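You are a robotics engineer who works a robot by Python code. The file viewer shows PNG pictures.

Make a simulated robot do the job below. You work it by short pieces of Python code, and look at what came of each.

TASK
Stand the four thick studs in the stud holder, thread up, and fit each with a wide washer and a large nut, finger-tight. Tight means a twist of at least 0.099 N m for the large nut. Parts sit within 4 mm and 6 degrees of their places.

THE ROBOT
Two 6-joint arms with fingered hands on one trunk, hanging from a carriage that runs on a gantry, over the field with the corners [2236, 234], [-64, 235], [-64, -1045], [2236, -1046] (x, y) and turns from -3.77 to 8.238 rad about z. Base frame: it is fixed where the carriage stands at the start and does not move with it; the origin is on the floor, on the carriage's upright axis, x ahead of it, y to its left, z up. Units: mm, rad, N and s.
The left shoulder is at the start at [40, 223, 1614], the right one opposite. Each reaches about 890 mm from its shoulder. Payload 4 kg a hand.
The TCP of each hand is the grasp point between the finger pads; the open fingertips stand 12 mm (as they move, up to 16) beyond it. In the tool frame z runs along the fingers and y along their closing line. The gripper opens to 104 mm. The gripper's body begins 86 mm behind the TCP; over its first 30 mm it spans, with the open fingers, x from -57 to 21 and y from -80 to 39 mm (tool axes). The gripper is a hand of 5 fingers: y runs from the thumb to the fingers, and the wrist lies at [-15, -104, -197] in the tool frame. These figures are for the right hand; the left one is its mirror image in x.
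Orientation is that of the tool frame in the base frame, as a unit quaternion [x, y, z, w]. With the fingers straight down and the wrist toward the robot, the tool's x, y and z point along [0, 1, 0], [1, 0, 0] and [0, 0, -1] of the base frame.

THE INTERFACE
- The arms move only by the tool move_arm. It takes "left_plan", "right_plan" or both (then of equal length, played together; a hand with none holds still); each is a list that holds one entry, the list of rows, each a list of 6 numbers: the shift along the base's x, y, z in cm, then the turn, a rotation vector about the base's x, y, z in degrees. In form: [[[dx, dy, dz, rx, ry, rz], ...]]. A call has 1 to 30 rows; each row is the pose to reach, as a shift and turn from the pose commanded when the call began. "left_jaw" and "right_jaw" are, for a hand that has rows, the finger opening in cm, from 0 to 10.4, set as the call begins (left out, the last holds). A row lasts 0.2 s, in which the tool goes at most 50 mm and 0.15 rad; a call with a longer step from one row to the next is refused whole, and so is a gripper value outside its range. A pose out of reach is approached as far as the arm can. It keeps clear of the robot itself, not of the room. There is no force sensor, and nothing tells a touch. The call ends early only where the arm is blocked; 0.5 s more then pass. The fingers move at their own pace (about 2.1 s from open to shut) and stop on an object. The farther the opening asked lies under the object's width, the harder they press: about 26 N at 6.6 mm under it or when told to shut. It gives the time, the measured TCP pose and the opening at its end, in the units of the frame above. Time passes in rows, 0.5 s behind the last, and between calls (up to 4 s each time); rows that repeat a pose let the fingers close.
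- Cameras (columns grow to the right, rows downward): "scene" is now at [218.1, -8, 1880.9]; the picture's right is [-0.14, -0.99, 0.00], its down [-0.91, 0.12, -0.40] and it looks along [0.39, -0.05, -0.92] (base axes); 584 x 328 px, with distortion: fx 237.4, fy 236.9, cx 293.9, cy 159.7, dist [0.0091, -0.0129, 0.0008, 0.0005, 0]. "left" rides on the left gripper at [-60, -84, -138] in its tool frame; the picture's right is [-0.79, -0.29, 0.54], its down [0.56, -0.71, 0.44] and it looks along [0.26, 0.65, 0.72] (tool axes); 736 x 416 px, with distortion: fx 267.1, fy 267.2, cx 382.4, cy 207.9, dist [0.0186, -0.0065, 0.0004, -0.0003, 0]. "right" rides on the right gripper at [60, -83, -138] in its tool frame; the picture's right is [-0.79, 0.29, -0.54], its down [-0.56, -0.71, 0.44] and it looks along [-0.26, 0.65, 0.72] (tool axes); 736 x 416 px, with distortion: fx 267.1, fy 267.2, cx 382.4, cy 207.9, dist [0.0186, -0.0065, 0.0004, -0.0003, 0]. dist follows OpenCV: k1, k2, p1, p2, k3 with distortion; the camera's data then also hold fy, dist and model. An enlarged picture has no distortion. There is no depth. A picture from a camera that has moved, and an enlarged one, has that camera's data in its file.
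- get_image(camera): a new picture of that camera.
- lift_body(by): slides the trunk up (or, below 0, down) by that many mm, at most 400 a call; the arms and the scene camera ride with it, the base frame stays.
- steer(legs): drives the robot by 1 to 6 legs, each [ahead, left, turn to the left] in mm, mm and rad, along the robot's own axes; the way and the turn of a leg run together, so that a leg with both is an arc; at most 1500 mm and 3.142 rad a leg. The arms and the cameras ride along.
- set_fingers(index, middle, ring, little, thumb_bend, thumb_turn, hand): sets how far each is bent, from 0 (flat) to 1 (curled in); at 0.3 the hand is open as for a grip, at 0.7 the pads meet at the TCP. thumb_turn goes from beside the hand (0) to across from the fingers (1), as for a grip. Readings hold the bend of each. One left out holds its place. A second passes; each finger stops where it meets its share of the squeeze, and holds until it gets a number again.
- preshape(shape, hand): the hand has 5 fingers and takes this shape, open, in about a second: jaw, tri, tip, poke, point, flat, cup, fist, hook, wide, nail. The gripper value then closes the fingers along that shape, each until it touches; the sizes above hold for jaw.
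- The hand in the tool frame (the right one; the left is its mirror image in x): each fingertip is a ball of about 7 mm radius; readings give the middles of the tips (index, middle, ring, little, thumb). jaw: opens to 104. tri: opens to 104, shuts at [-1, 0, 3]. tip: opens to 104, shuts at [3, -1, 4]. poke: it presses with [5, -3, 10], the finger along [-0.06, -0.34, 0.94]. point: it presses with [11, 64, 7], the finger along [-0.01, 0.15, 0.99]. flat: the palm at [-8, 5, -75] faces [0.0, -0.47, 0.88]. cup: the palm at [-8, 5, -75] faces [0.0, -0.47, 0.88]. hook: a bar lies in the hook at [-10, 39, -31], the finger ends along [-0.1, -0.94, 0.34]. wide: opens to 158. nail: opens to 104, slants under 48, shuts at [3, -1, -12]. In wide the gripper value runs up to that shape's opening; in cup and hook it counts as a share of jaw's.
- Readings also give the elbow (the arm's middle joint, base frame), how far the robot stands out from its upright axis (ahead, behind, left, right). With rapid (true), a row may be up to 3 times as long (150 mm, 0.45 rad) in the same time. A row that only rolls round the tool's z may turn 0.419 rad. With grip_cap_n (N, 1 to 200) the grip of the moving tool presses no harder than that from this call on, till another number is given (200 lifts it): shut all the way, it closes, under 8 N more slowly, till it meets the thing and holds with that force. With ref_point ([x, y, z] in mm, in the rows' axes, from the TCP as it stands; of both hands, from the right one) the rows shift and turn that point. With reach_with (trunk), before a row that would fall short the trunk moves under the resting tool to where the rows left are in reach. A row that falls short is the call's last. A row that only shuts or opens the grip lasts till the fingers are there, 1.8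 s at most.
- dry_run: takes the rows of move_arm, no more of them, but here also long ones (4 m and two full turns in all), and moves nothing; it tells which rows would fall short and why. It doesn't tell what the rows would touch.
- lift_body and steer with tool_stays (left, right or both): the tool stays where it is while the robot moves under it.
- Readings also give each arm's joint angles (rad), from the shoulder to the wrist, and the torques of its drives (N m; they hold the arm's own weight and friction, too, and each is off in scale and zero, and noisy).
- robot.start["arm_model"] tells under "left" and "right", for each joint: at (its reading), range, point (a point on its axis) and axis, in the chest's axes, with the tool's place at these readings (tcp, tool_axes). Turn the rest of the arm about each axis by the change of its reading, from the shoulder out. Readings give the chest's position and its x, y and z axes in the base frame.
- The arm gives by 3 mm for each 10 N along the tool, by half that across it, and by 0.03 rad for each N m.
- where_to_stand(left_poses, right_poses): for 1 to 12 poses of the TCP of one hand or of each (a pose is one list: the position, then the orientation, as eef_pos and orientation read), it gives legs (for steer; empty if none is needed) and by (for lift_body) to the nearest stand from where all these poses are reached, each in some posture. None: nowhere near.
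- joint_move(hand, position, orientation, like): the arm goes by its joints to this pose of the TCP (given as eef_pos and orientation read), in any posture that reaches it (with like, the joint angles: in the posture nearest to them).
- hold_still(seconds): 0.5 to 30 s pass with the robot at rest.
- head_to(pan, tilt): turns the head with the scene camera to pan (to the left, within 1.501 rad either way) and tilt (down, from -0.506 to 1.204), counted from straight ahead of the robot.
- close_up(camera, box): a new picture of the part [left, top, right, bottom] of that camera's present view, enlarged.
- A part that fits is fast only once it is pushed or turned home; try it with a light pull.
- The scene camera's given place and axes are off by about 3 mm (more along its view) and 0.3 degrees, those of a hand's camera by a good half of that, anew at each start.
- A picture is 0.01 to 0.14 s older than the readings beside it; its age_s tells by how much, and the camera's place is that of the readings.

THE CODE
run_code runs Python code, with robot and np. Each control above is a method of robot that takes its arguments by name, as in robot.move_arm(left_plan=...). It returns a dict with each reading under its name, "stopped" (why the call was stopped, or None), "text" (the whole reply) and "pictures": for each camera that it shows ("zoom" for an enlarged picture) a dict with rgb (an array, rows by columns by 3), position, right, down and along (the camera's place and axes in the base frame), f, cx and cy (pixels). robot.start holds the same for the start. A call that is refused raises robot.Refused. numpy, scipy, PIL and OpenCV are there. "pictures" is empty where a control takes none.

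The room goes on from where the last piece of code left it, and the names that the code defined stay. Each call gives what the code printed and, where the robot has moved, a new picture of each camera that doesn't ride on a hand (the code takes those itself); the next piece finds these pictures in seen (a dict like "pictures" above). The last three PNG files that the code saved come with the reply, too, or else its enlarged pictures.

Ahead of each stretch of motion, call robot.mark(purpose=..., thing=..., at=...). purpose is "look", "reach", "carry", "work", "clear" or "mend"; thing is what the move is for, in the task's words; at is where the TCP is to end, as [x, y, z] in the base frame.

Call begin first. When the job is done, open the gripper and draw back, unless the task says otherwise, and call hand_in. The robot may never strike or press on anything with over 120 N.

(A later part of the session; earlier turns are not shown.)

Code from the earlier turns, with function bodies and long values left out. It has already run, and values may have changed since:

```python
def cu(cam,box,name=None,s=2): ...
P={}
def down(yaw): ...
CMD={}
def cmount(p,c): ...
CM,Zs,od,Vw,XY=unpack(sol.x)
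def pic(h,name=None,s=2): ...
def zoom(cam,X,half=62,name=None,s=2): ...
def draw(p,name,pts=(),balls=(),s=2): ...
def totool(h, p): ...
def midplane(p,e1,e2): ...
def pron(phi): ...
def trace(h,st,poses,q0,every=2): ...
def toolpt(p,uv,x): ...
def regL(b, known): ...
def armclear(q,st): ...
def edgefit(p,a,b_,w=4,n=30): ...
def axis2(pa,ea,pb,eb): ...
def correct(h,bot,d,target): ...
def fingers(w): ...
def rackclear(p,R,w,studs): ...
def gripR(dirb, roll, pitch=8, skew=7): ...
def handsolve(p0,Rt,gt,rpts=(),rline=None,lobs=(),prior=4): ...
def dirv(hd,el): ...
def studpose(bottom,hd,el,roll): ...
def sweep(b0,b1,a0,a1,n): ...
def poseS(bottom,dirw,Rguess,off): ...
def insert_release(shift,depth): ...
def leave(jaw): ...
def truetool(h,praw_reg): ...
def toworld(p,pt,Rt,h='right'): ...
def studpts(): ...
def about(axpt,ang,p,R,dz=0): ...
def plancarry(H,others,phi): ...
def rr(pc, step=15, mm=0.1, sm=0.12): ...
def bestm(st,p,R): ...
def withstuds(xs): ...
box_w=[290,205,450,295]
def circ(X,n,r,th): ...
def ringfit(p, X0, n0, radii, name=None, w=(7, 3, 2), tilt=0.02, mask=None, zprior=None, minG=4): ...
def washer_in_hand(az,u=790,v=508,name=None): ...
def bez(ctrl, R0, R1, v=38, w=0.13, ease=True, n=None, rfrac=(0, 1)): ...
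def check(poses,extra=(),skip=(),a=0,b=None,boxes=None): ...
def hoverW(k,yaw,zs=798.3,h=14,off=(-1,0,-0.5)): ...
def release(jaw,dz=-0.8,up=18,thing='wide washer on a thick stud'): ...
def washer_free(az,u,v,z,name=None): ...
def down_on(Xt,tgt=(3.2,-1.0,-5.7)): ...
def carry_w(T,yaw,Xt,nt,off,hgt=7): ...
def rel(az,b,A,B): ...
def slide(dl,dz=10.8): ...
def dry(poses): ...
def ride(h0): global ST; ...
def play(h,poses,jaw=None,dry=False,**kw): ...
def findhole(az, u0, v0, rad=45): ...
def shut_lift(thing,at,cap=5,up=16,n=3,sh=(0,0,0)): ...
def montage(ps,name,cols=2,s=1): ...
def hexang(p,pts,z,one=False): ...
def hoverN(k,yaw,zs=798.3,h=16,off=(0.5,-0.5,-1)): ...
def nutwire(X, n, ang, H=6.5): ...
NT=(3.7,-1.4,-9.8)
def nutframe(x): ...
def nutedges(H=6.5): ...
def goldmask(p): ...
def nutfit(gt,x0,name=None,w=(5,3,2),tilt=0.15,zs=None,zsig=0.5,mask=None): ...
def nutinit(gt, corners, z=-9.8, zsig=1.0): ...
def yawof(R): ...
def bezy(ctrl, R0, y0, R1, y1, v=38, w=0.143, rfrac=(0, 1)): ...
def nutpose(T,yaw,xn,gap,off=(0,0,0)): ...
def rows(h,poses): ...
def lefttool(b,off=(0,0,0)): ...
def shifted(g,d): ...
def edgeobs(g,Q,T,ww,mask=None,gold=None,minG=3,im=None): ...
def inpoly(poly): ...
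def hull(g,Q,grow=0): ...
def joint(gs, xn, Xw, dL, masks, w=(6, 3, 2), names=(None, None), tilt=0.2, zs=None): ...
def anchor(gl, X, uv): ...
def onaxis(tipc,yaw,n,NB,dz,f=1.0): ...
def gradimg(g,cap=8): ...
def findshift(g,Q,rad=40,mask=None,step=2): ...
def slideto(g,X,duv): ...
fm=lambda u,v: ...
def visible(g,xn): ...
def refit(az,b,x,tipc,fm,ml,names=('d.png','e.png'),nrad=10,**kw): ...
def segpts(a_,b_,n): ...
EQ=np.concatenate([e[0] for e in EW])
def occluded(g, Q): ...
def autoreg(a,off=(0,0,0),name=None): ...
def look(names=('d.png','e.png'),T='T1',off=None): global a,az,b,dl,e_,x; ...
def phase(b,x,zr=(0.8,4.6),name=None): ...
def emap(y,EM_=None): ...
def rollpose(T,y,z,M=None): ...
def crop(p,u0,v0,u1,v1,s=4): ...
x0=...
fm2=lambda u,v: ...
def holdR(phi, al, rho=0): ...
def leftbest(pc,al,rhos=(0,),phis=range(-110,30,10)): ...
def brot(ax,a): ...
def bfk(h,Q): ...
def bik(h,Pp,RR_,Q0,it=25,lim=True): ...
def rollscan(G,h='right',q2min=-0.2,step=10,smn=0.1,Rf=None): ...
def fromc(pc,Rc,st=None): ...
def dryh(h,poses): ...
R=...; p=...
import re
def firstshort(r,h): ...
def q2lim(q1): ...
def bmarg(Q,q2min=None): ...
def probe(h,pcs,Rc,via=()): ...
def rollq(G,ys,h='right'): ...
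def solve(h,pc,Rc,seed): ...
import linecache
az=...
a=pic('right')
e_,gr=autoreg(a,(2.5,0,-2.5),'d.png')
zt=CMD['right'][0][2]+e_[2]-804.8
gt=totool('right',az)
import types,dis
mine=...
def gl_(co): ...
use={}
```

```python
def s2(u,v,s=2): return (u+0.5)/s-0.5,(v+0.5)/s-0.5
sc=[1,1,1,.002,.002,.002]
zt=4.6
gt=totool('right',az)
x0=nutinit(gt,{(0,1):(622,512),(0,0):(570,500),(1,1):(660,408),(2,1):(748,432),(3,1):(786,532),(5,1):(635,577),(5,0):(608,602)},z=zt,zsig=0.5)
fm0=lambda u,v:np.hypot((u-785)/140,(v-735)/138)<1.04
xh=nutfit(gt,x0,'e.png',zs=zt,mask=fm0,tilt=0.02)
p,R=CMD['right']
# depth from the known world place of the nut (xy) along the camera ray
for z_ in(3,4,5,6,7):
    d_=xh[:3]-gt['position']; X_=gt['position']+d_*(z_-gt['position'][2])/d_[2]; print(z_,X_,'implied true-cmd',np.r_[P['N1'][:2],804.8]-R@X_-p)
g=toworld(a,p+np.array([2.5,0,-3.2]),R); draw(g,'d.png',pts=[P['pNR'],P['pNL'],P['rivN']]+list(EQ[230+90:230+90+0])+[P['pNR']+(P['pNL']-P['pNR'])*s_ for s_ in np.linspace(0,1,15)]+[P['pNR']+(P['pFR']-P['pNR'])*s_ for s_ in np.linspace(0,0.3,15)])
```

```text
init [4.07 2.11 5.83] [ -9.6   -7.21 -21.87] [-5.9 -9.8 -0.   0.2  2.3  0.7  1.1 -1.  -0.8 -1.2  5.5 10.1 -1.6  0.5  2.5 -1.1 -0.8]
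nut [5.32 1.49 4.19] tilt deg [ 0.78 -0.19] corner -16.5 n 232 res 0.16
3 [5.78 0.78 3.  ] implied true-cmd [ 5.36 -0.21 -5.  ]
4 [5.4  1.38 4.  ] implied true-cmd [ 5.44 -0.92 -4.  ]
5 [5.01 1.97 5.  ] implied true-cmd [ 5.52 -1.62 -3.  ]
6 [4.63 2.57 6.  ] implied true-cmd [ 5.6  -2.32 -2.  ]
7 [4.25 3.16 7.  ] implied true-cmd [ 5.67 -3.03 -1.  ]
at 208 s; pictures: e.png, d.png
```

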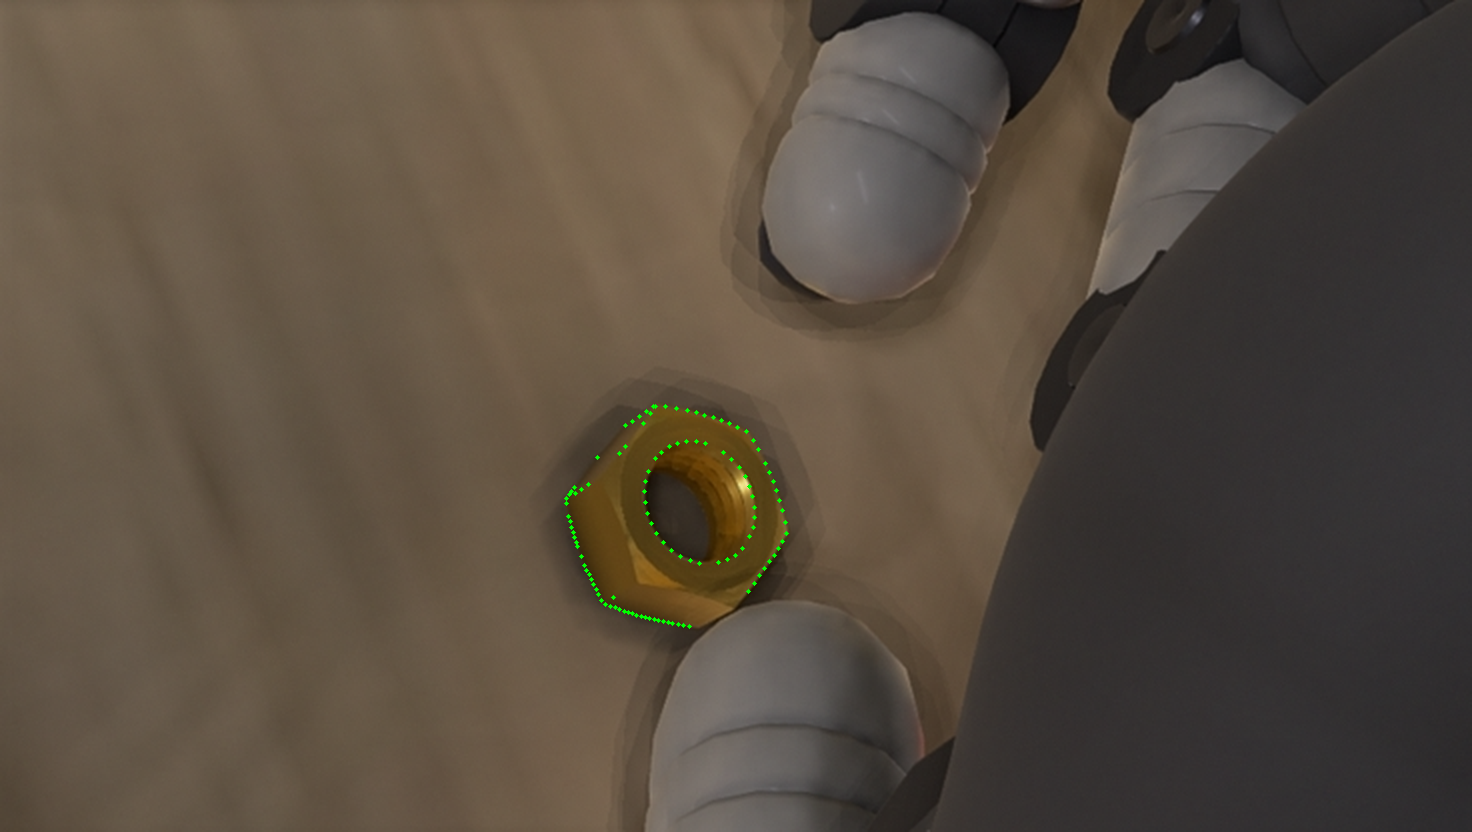

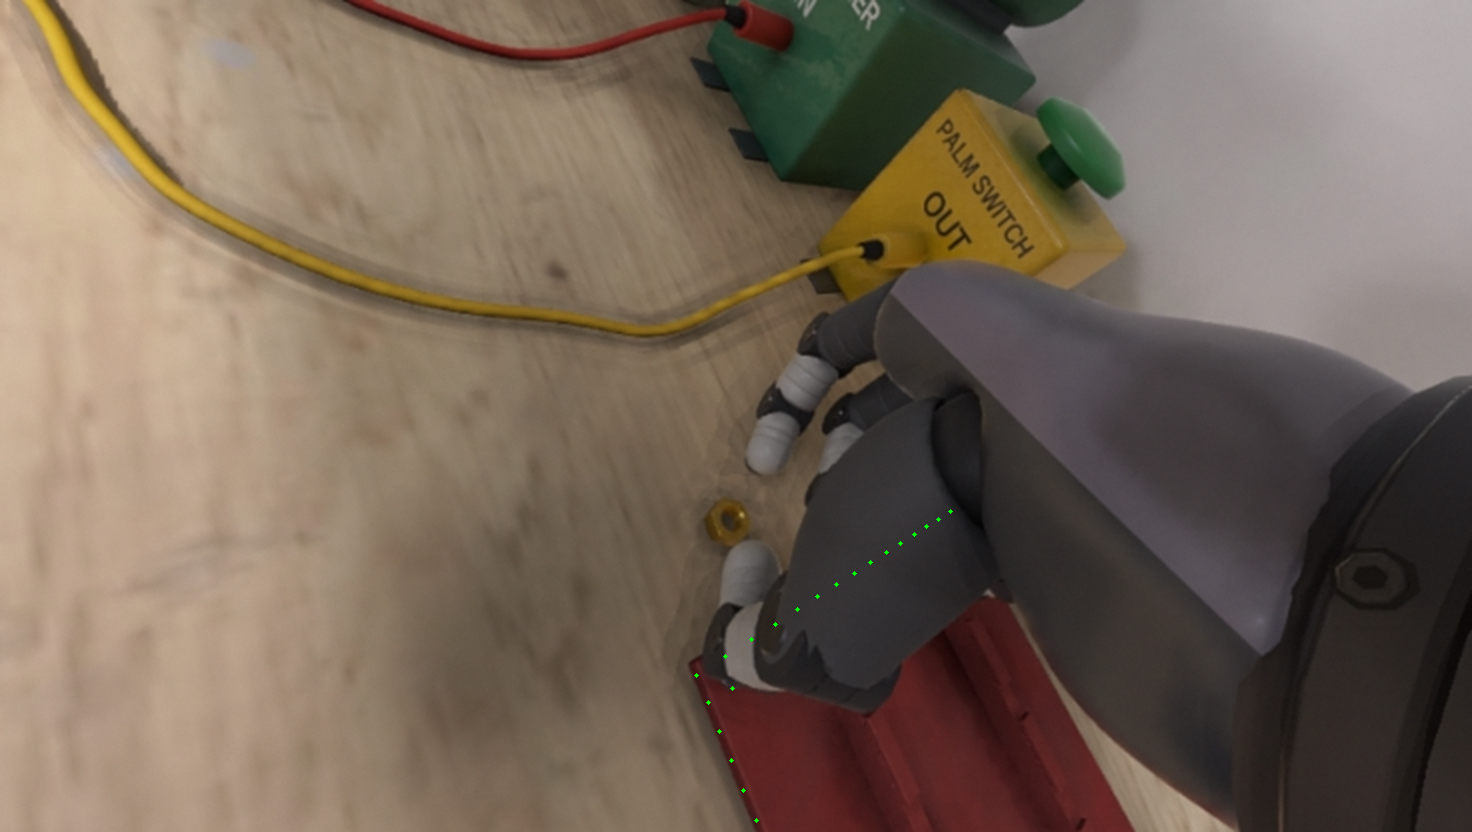

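```python
r=down_on(xh[:3],NT); print(r['right_fingertips'])
az=cmount(cu('right',box_w,'a.png'),CM['r']); gt=totool('right',az)
xd=nutfit(gt,np.r_[NT,0,0,xh[5]],'a.png',zs=-9.8,tilt=0.02,w=(8,5,3,2),mask=fm0)
```

```text
shift [ -3.08   1.22 -13.99]
t=209.4 right p=[404.6 198.2 797. ] w=22.8 q=[-0.05  0.02  1.35  0.55 -0.83 -0.93] err=[ 1.39  1.42 -1.81] rot=[-0.26  0.39  0.01]
[[7.4, 18.3, -11.1], [-10.2, -4.1, -46.6], [-26.6, -7.1, -54.7], [-42.3, -10.0, -62.5], [0.2, -19.5, -13.3]]
nut [ 3.61 -2.08 -9.15] tilt deg [0.43 0.03] corner -16.5 n 214 res 0.18
at 209 s; pictures: scene, a.png
```

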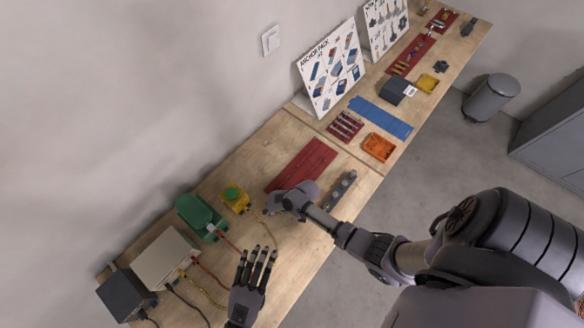

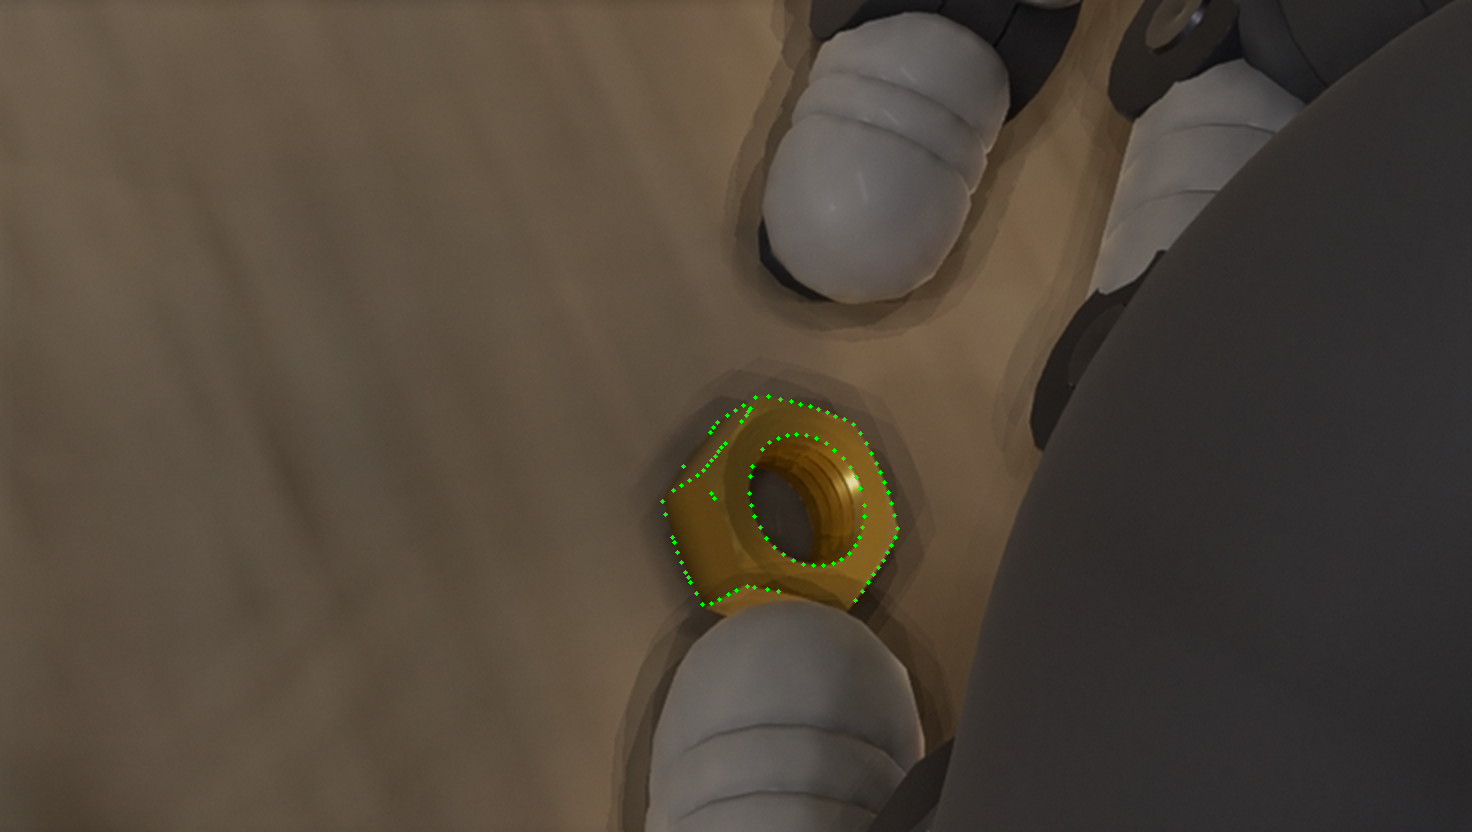

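```python
xf=nutfit(gt,xd,None,zs=None,tilt=0.02,w=(3,2),mask=fm0)
r=shut_lift('large nut to a thick stud',[583,53,900],sh=(-0.3,-0.2,1.7),n=4)
az=cmount(cu('right',box_w,'a.png'),CM['r']); gt=totool('right',az)
xn=nutfit(gt,np.r_[NT,0,0,xh[5]],'d.png',zs=-9.9,w=(8,5,3,2),mask=fm)
```

```text
nut [ 3.54 -1.98 -9.  ] tilt deg [ 0.43 -0.12] corner -16.6 n 217 res 0.18
t=210.6 right p=[406.  197.1 795.3] w=9.5 q=[-0.05  0.02  1.34  0.56 -0.83 -0.93] err=[ 2.43  0.29 -1.81] rot=[-0.26  0.39  0.01]
t=212.1 right p=[405.2 199.5 811.4] w=9.0 q=[-0.07  0.02  1.42  0.53 -0.88 -0.89] err=[ 1.63  2.69 -1.71] rot=[-0.26  0.39  0.01]
[6.7, 8.5, -12.6] [-0.1, -14.1, -14.3]
nut [  3.88  -0.39 -10.16] tilt deg [ 0.21 -0.87] corner -17.6 n 115 res 0.16
at 212 s; pictures: scene, a.png, d.png
```

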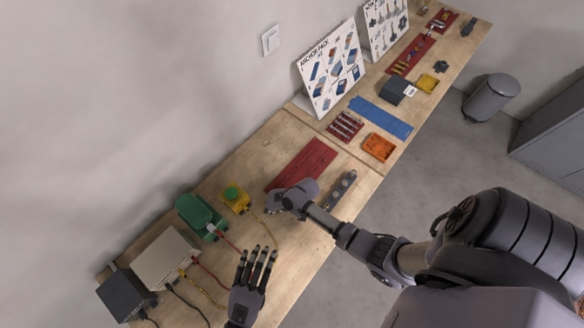

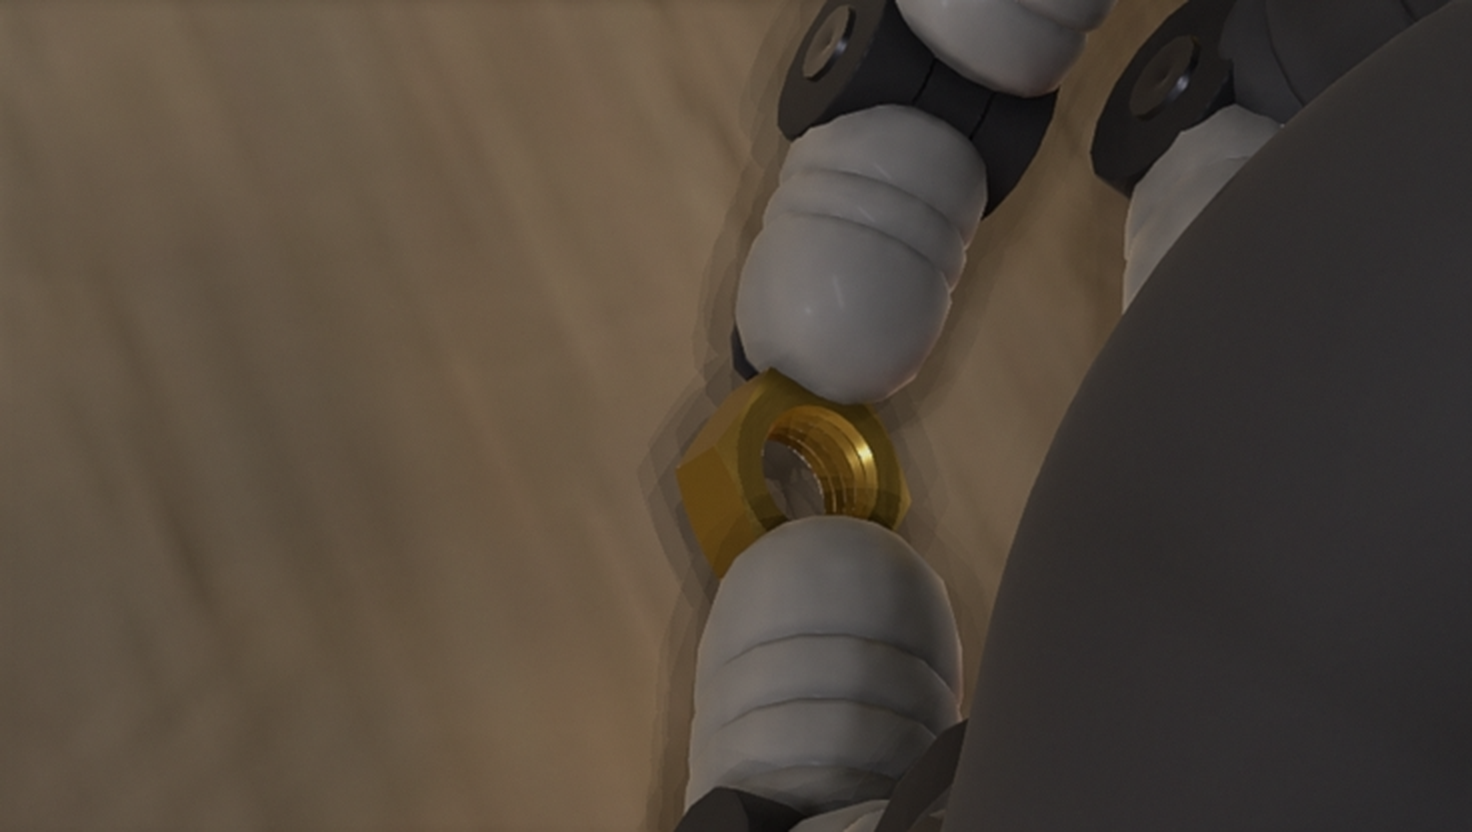

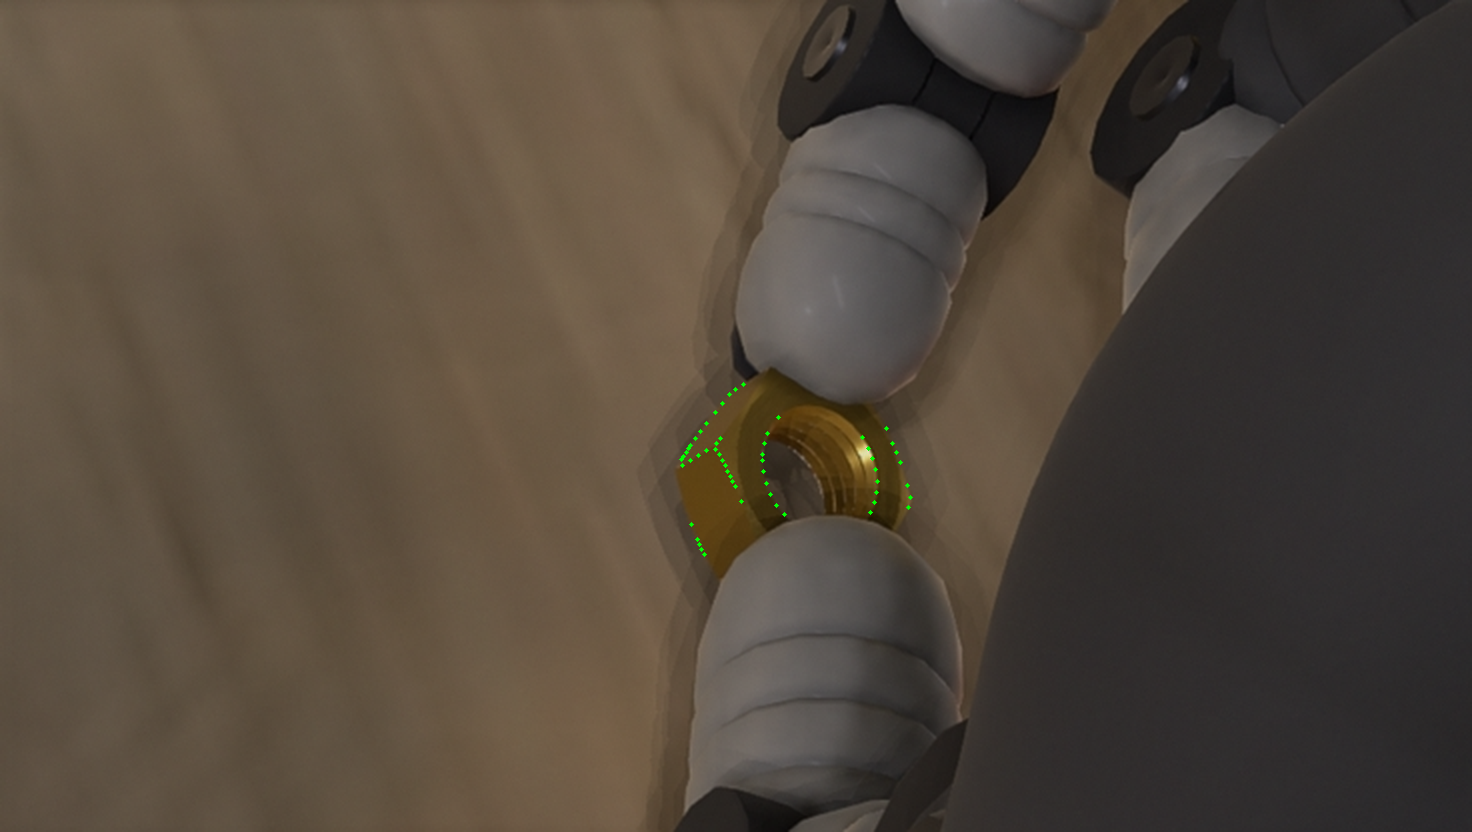

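```python
pf,Rf=nutpose('T2',130,xn,4.5,(4.0,0.2,-2.6)); p0,R0=CMD['right']
poses=bezy([p0,p0+[15,-10,70],pf+[-50,60,45],pf+[-3,6,30],pf+[0,0,20],pf+[0,0,3]],R0,129,Rf,130,v=42)+[(pf,Rf)]
t=check(poses,[((3,-1,-6),8)],a=1,b=-2); print(check(poses,a=-2)); tx=dry(poses+[nutpose('T2',y,xn,-2) for y in(110,90,70,50,30)]); print(tx[:200])
if 'short' not in tx:
    r=play('right',poses); print(r['right_fingertips'])
    az=cmount(cu('right',box_w,'a.png'),CM['r']); b=zoom('left',P['T2']+[0,0,3],40,'b.png')
```

```text
9 rows; margin,smin,step (0.3, np.float64(0.263), np.float64(0.17)) clear (18.0, 'stud582', (np.float64(3.0), np.float64(-1.0), np.float64(-6.0)))
9 rows; margin,smin,step (0.3, np.float64(0.263), np.float64(0.17)) clear (8.1, 'stud582', (np.float64(0.0), np.float64(-13.0), np.float64(-13.0)))
(0.3, np.float64(0.263), np.float64(0.17), array([-0.66,  0.74,  1.94,  1.01, -0.65, -0.66]))
every row is in reach
right fingertips at the last pose, as now bent (base frame): [[591.0, 61.0, 909.0], [590.0, 40.0, 954.0], [597.0, 24.0, 962.0], [603.0, 9.0, 967.0], [575.0, 43.0, 911.0]]
t=214.1 right p=[583.8  56.4 907. ] w=8.6 q=[-0.65  0.75  1.93  1.03 -0.65 -0.67] err=[ 2.4   1.29 -0.62] rot=[-0.1   0.19  0.13]
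[[6.7, 8.5, -12.6], [-10.0, -3.3, -57.1], [-26.7, -5.3, -64.3], [-42.8, -7.4, -70.2], [-0.1, -14.1, -14.3]]
at 214 s; pictures: scene, a.png, b.png
```

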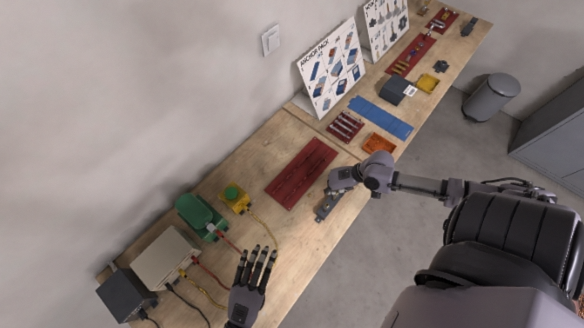

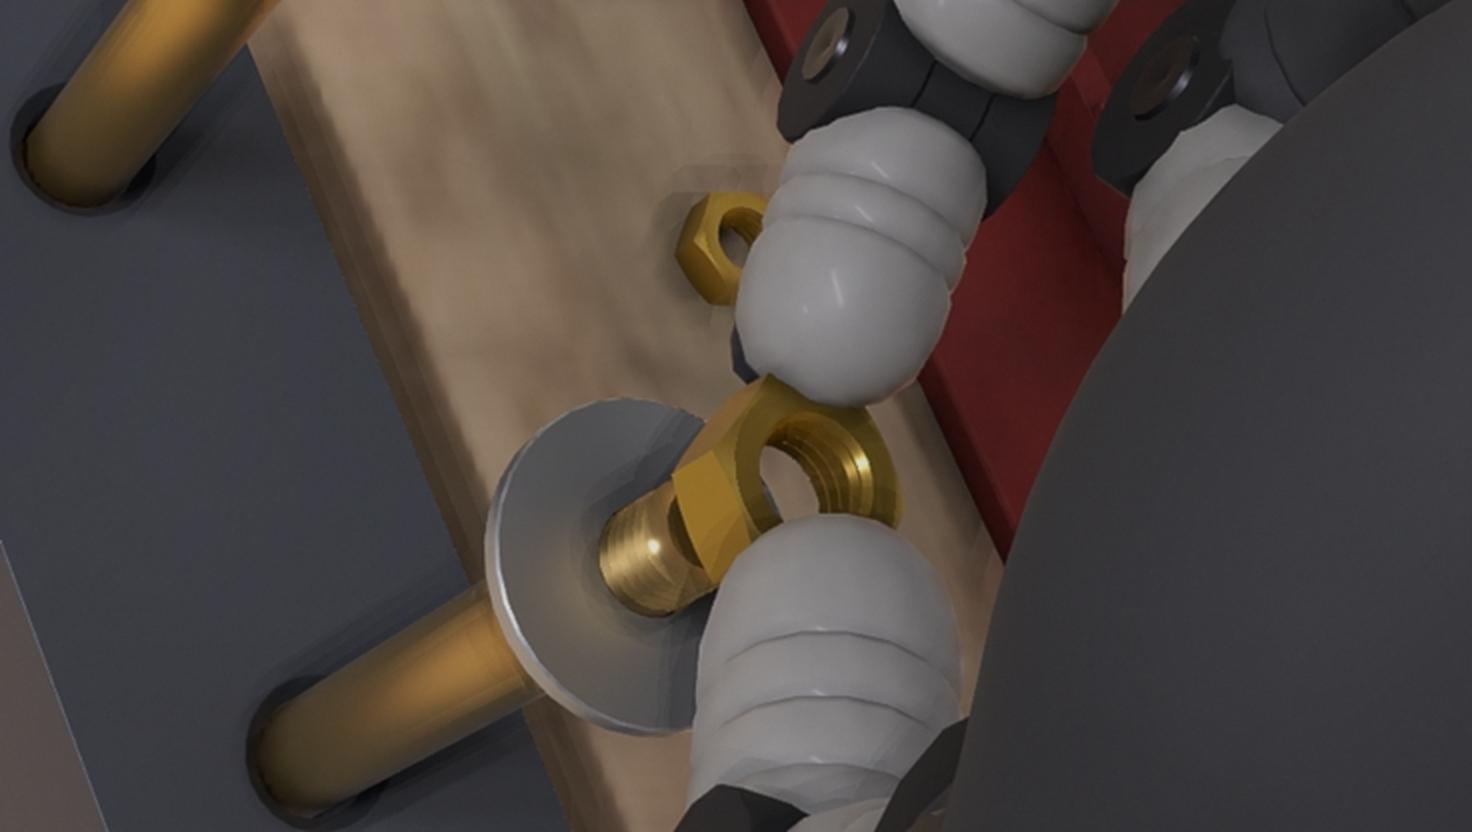

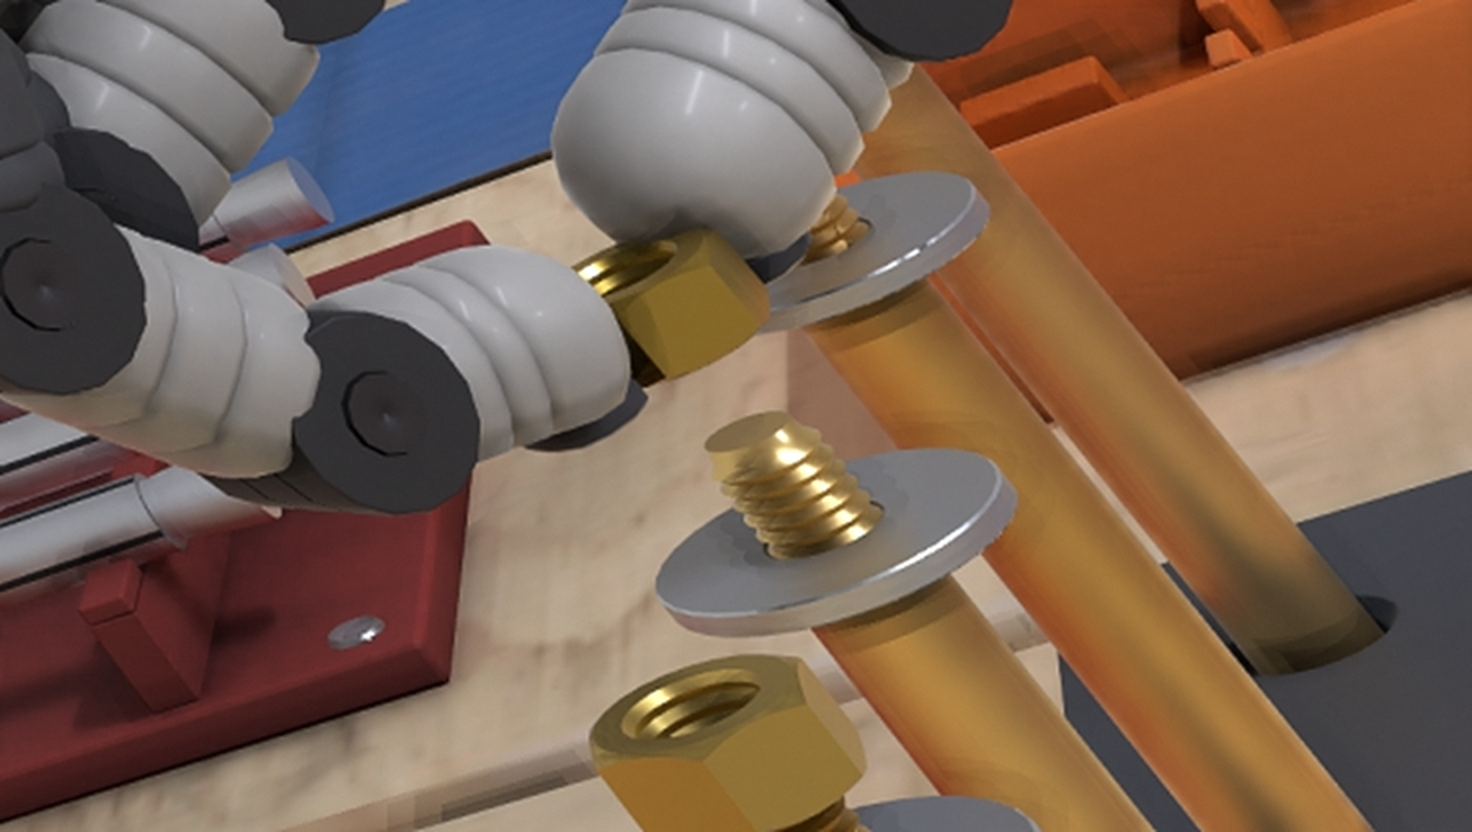

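```python
a=pic('right'); e_,_=autoreg(a,(4,0.2,-2.6))
x,dl=refit(az,b,np.r_[xn,np.zeros(6)],P['T2']-e_,fm,None)
```

```text
true-cmd [ 4.29  1.17 -0.12] rot [-0.3   0.02  0.03] n 218 res 0.2
depth 0.5 [np.float64(0.9), np.float64(1.1), np.float64(1.2), np.float64(1.2), np.float64(1.4), np.float64(1.6), np.float64(1.8), np.float64(2.1), np.float64(2.7), np.float64(2.0), np.float64(1.6), np.float64(1.4), np.float64(1.3), np.float64(1.3), np.float64(1.2)]
nut [ 3.69 -0.48 -9.52] tilt [-0.8  0.3] corner -16.9 | washer [ 4.06 -0.   11.86] dL [2.3  1.42 2.13] n [118, 46, 149, 66] res 0.21
  world: tip - nut bottom [-0.44  0.01 -6.89]  nut tilt [0.  1.6]
at 214 s; pictures: d.png, e.png
```

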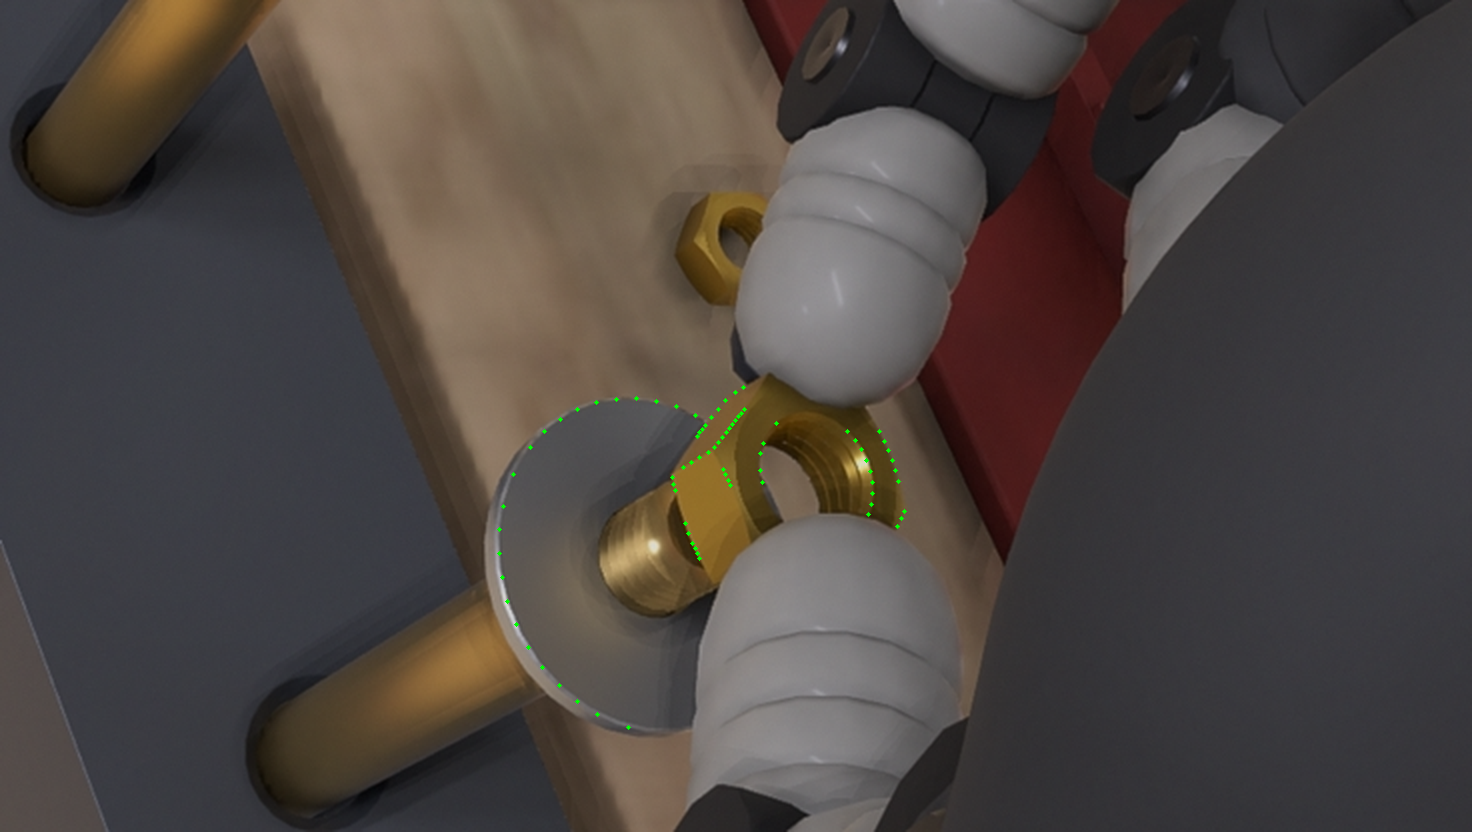

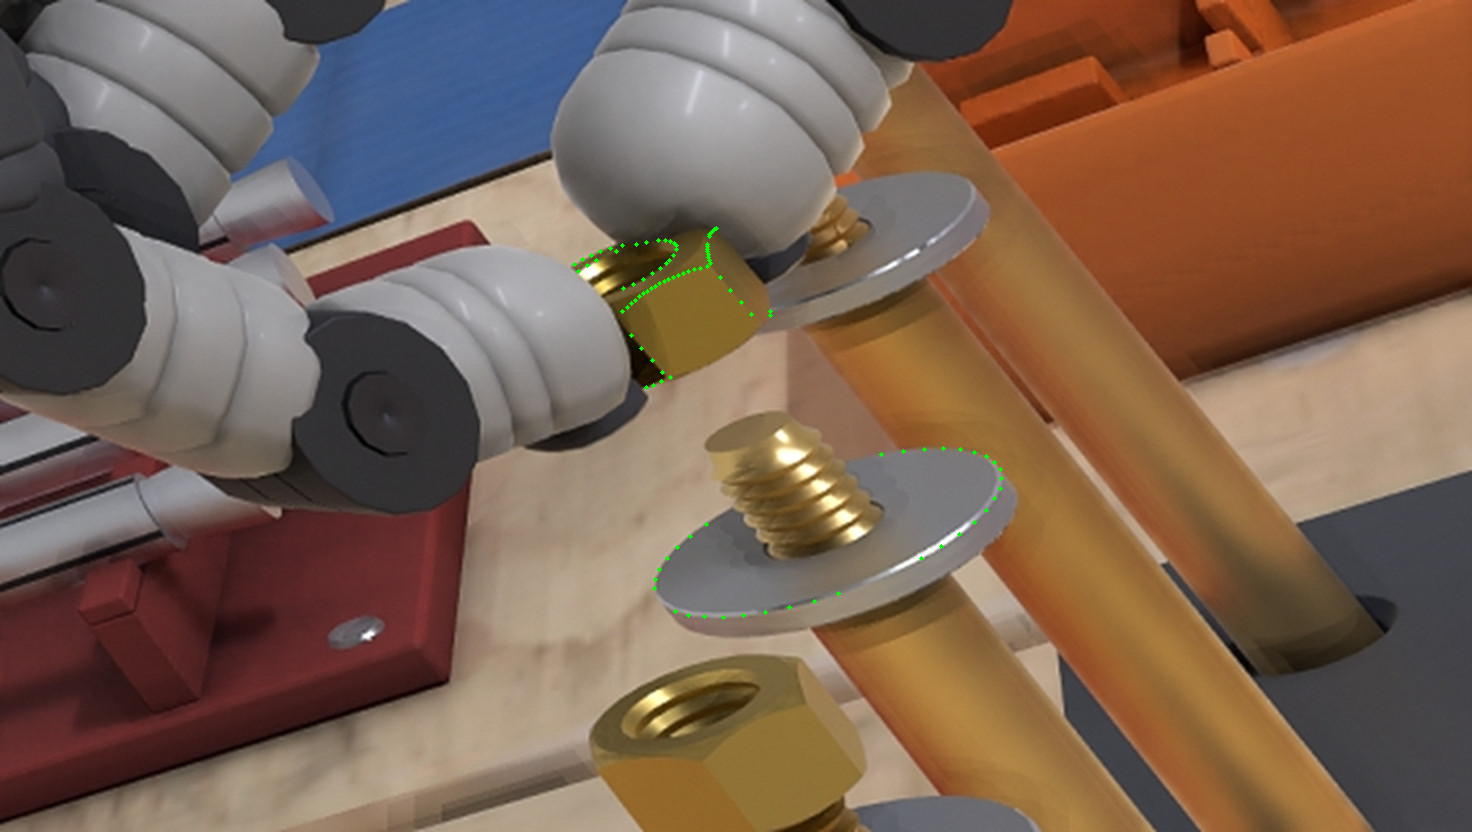

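```python
xn=x[:6]; X,u,v,n=nutframe(xn); NB=X-6.5*n; nz=np.array([0,0,-1.])
p0,R0=CMD['right']; tipc=p0+R0@NB+dl; print(tipc-P['T2'])
robot.mark(purpose='work',thing='large nut onto the thick stud',at=[582,53,899])
r=play('right',[onaxis(tipc,130,nz,NB,1.5),onaxis(tipc,129,nz,NB,-1.5)])
look(T='T2',off=(4.2,1,-0.5)); phase(b,x)
```

```text
[-4.23 -0.33 -0.42]
t=215.0 right p=[582.8  57.3 899.7] w=9.6 q=[-0.64  0.73  1.91  1.05 -0.64 -0.7 ] err=[1.81 2.18 0.45] rot=[-0.26  0.39  0.26]
true-cmd [ 4.88  1.97 -0.2 ] rot [-0.45  0.17  0.31] n 215 res 0.2
depth 1.75 [np.float64(1.3), np.float64(1.3), np.float64(1.4), np.float64(1.5), np.float64(1.6), np.float64(1.6), np.float64(1.7), np.float64(1.6), np.float64(1.8), np.float64(2.1), np.float64(2.6), np.float64(2.3), np.float64(1.5), np.float64(1.3), np.float64(1.2)]
nut [  4.06  -0.27 -10.5 ] tilt [-0.2  0.3] corner -11.8 | washer [ 3.82 -0.06  3.42] dL [7.41 3.2  0.22] n [104, 30, 154, 63] res 0.21
  world: tip - nut bottom [0.05 0.35 0.58]  nut tilt [-0.   0.3]
  nut bottom true [ 0.28  1.63 -1.15]  washer [ 0.33  1.98 -0.57]
  thread phase -171 amp 0.025
at 215 s; pictures: scene, d.png, e.png
```

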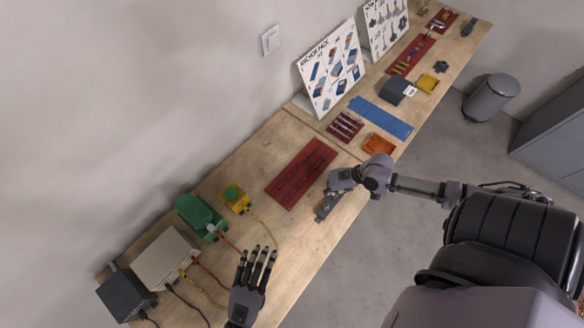

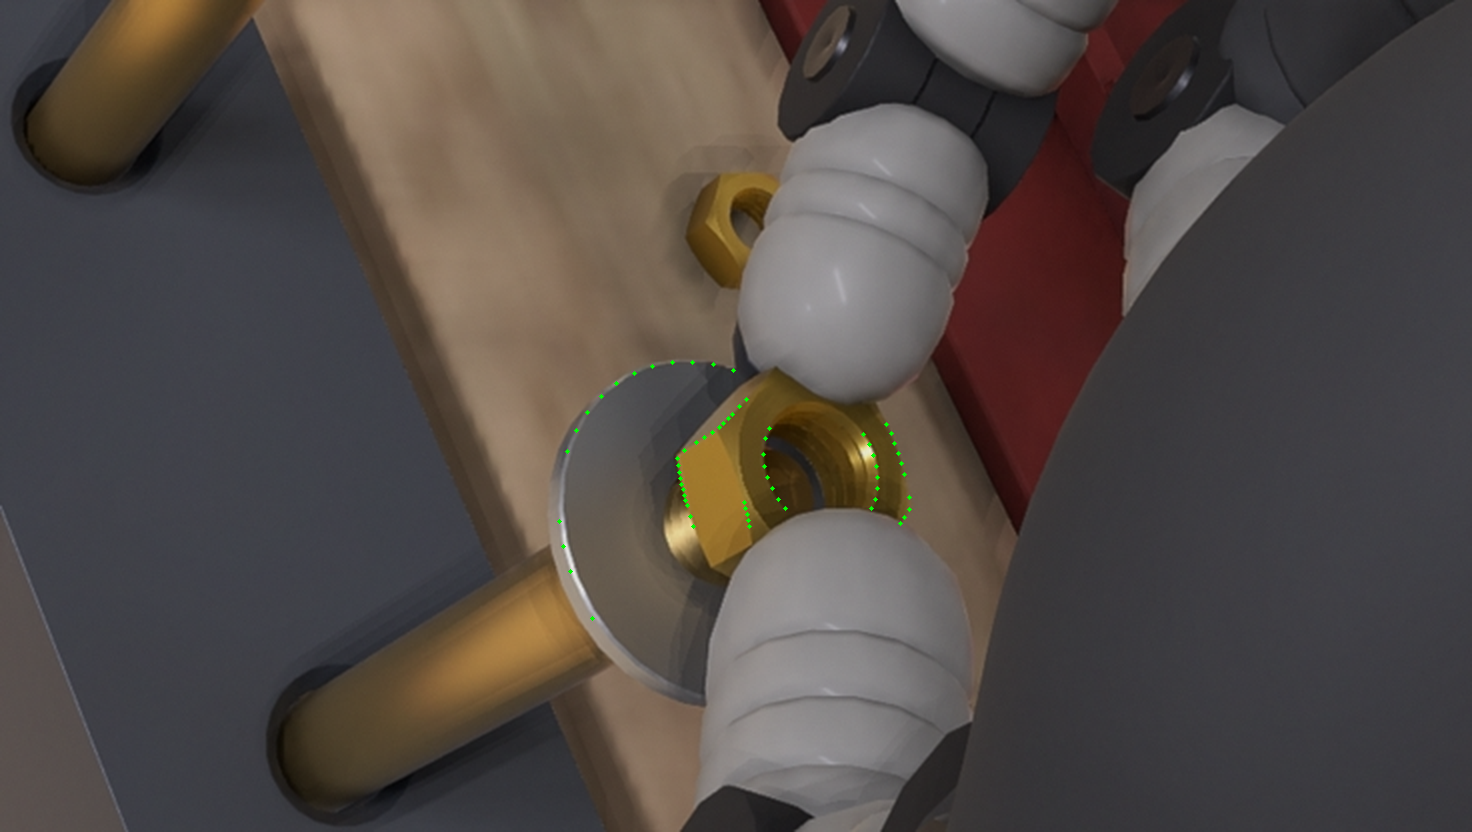

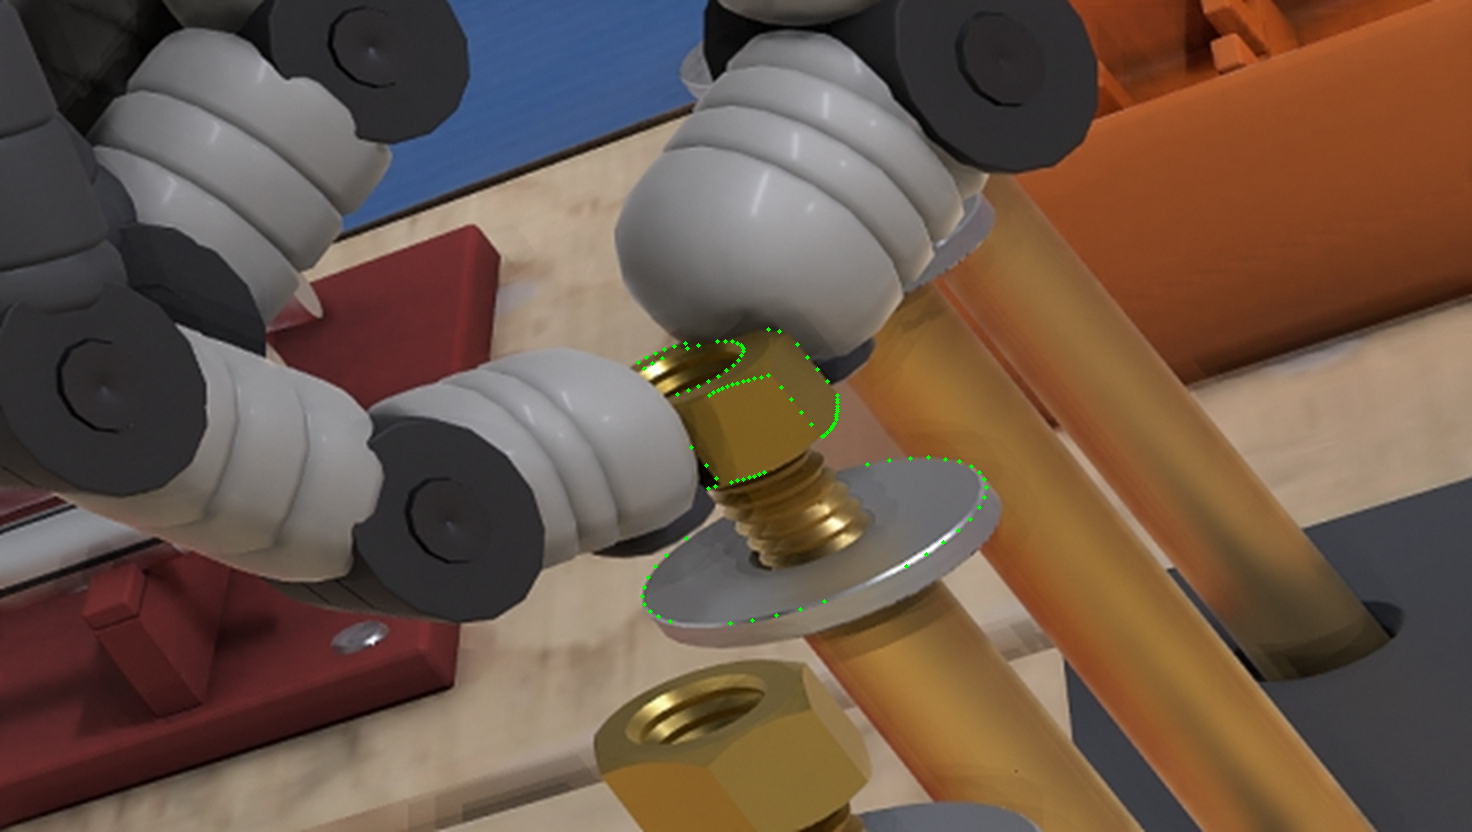

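```python
def startturn(y0,y1,NB,fix=(0,0,0),step=20):
    p0,R0=CMD['right']; c0=p0+R0@NB; k=int(np.ceil((y0-y1)/step)); out=[]
    for i in range(1,k+1):
        y=y0+(y1-y0)*i/k; d=emap(y0)-emap(y); d[2]=0
        out.append((c0+d+np.array(fix)*min(1,i/2)-down(y)@NB,down(y)))
    return out
xn=x[:6]; X,u,v,n=nutframe(xn); NB=X-6.5*n
b0=b; x_b0=x.copy()
poses=startturn(129,31,NB,(-0.2,-1.0,-0.5)); print(dry(poses)[:60])
r=play('right',poses); look(T='T2',off=(2,1,-0.5)); phase(b,x)
```

```text
every row is in reach
right fingertips at the last pose, as 
t=216.6 right p=[584.5  49.2 899.8] w=9.1 q=[-0.55  0.1   1.84 -0.57 -1.04  1.35] err=[1.93 1.22 1.05] rot=[0.41 0.03 0.43]
true-cmd [ 2.5  -0.11 -0.73] rot [0.2  0.13 0.36] n 196 res 0.17
depth -0.75 [np.float64(1.9), np.float64(2.0), np.float64(2.0), np.float64(2.0), np.float64(2.1), np.float64(2.1), np.float64(2.0), np.float64(1.7), np.float64(1.7), np.float64(1.7), np.float64(1.8), np.float64(1.5), np.float64(1.1), np.float64(1.0), np.float64(0.9)]
nut [  4.55  -1.03 -11.26] tilt [ 0.1 -0.2] corner -12.1 | washer [ 5.2  -2.03  0.42] dL [-0.18 -0.61 -0.29] n [109, 42, 86, 58] res 0.2
  world: tip - nut bottom [-1.22  0.03  2.83]  nut tilt [-0.2 -0. ]
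  nut bottom true [-0.73 -1.42 -1.42]  washer [-1.94 -1.38  1.4 ]
  thread phase 14 amp 0.023
at 217 s; pictures: scene, d.png, e.png
```

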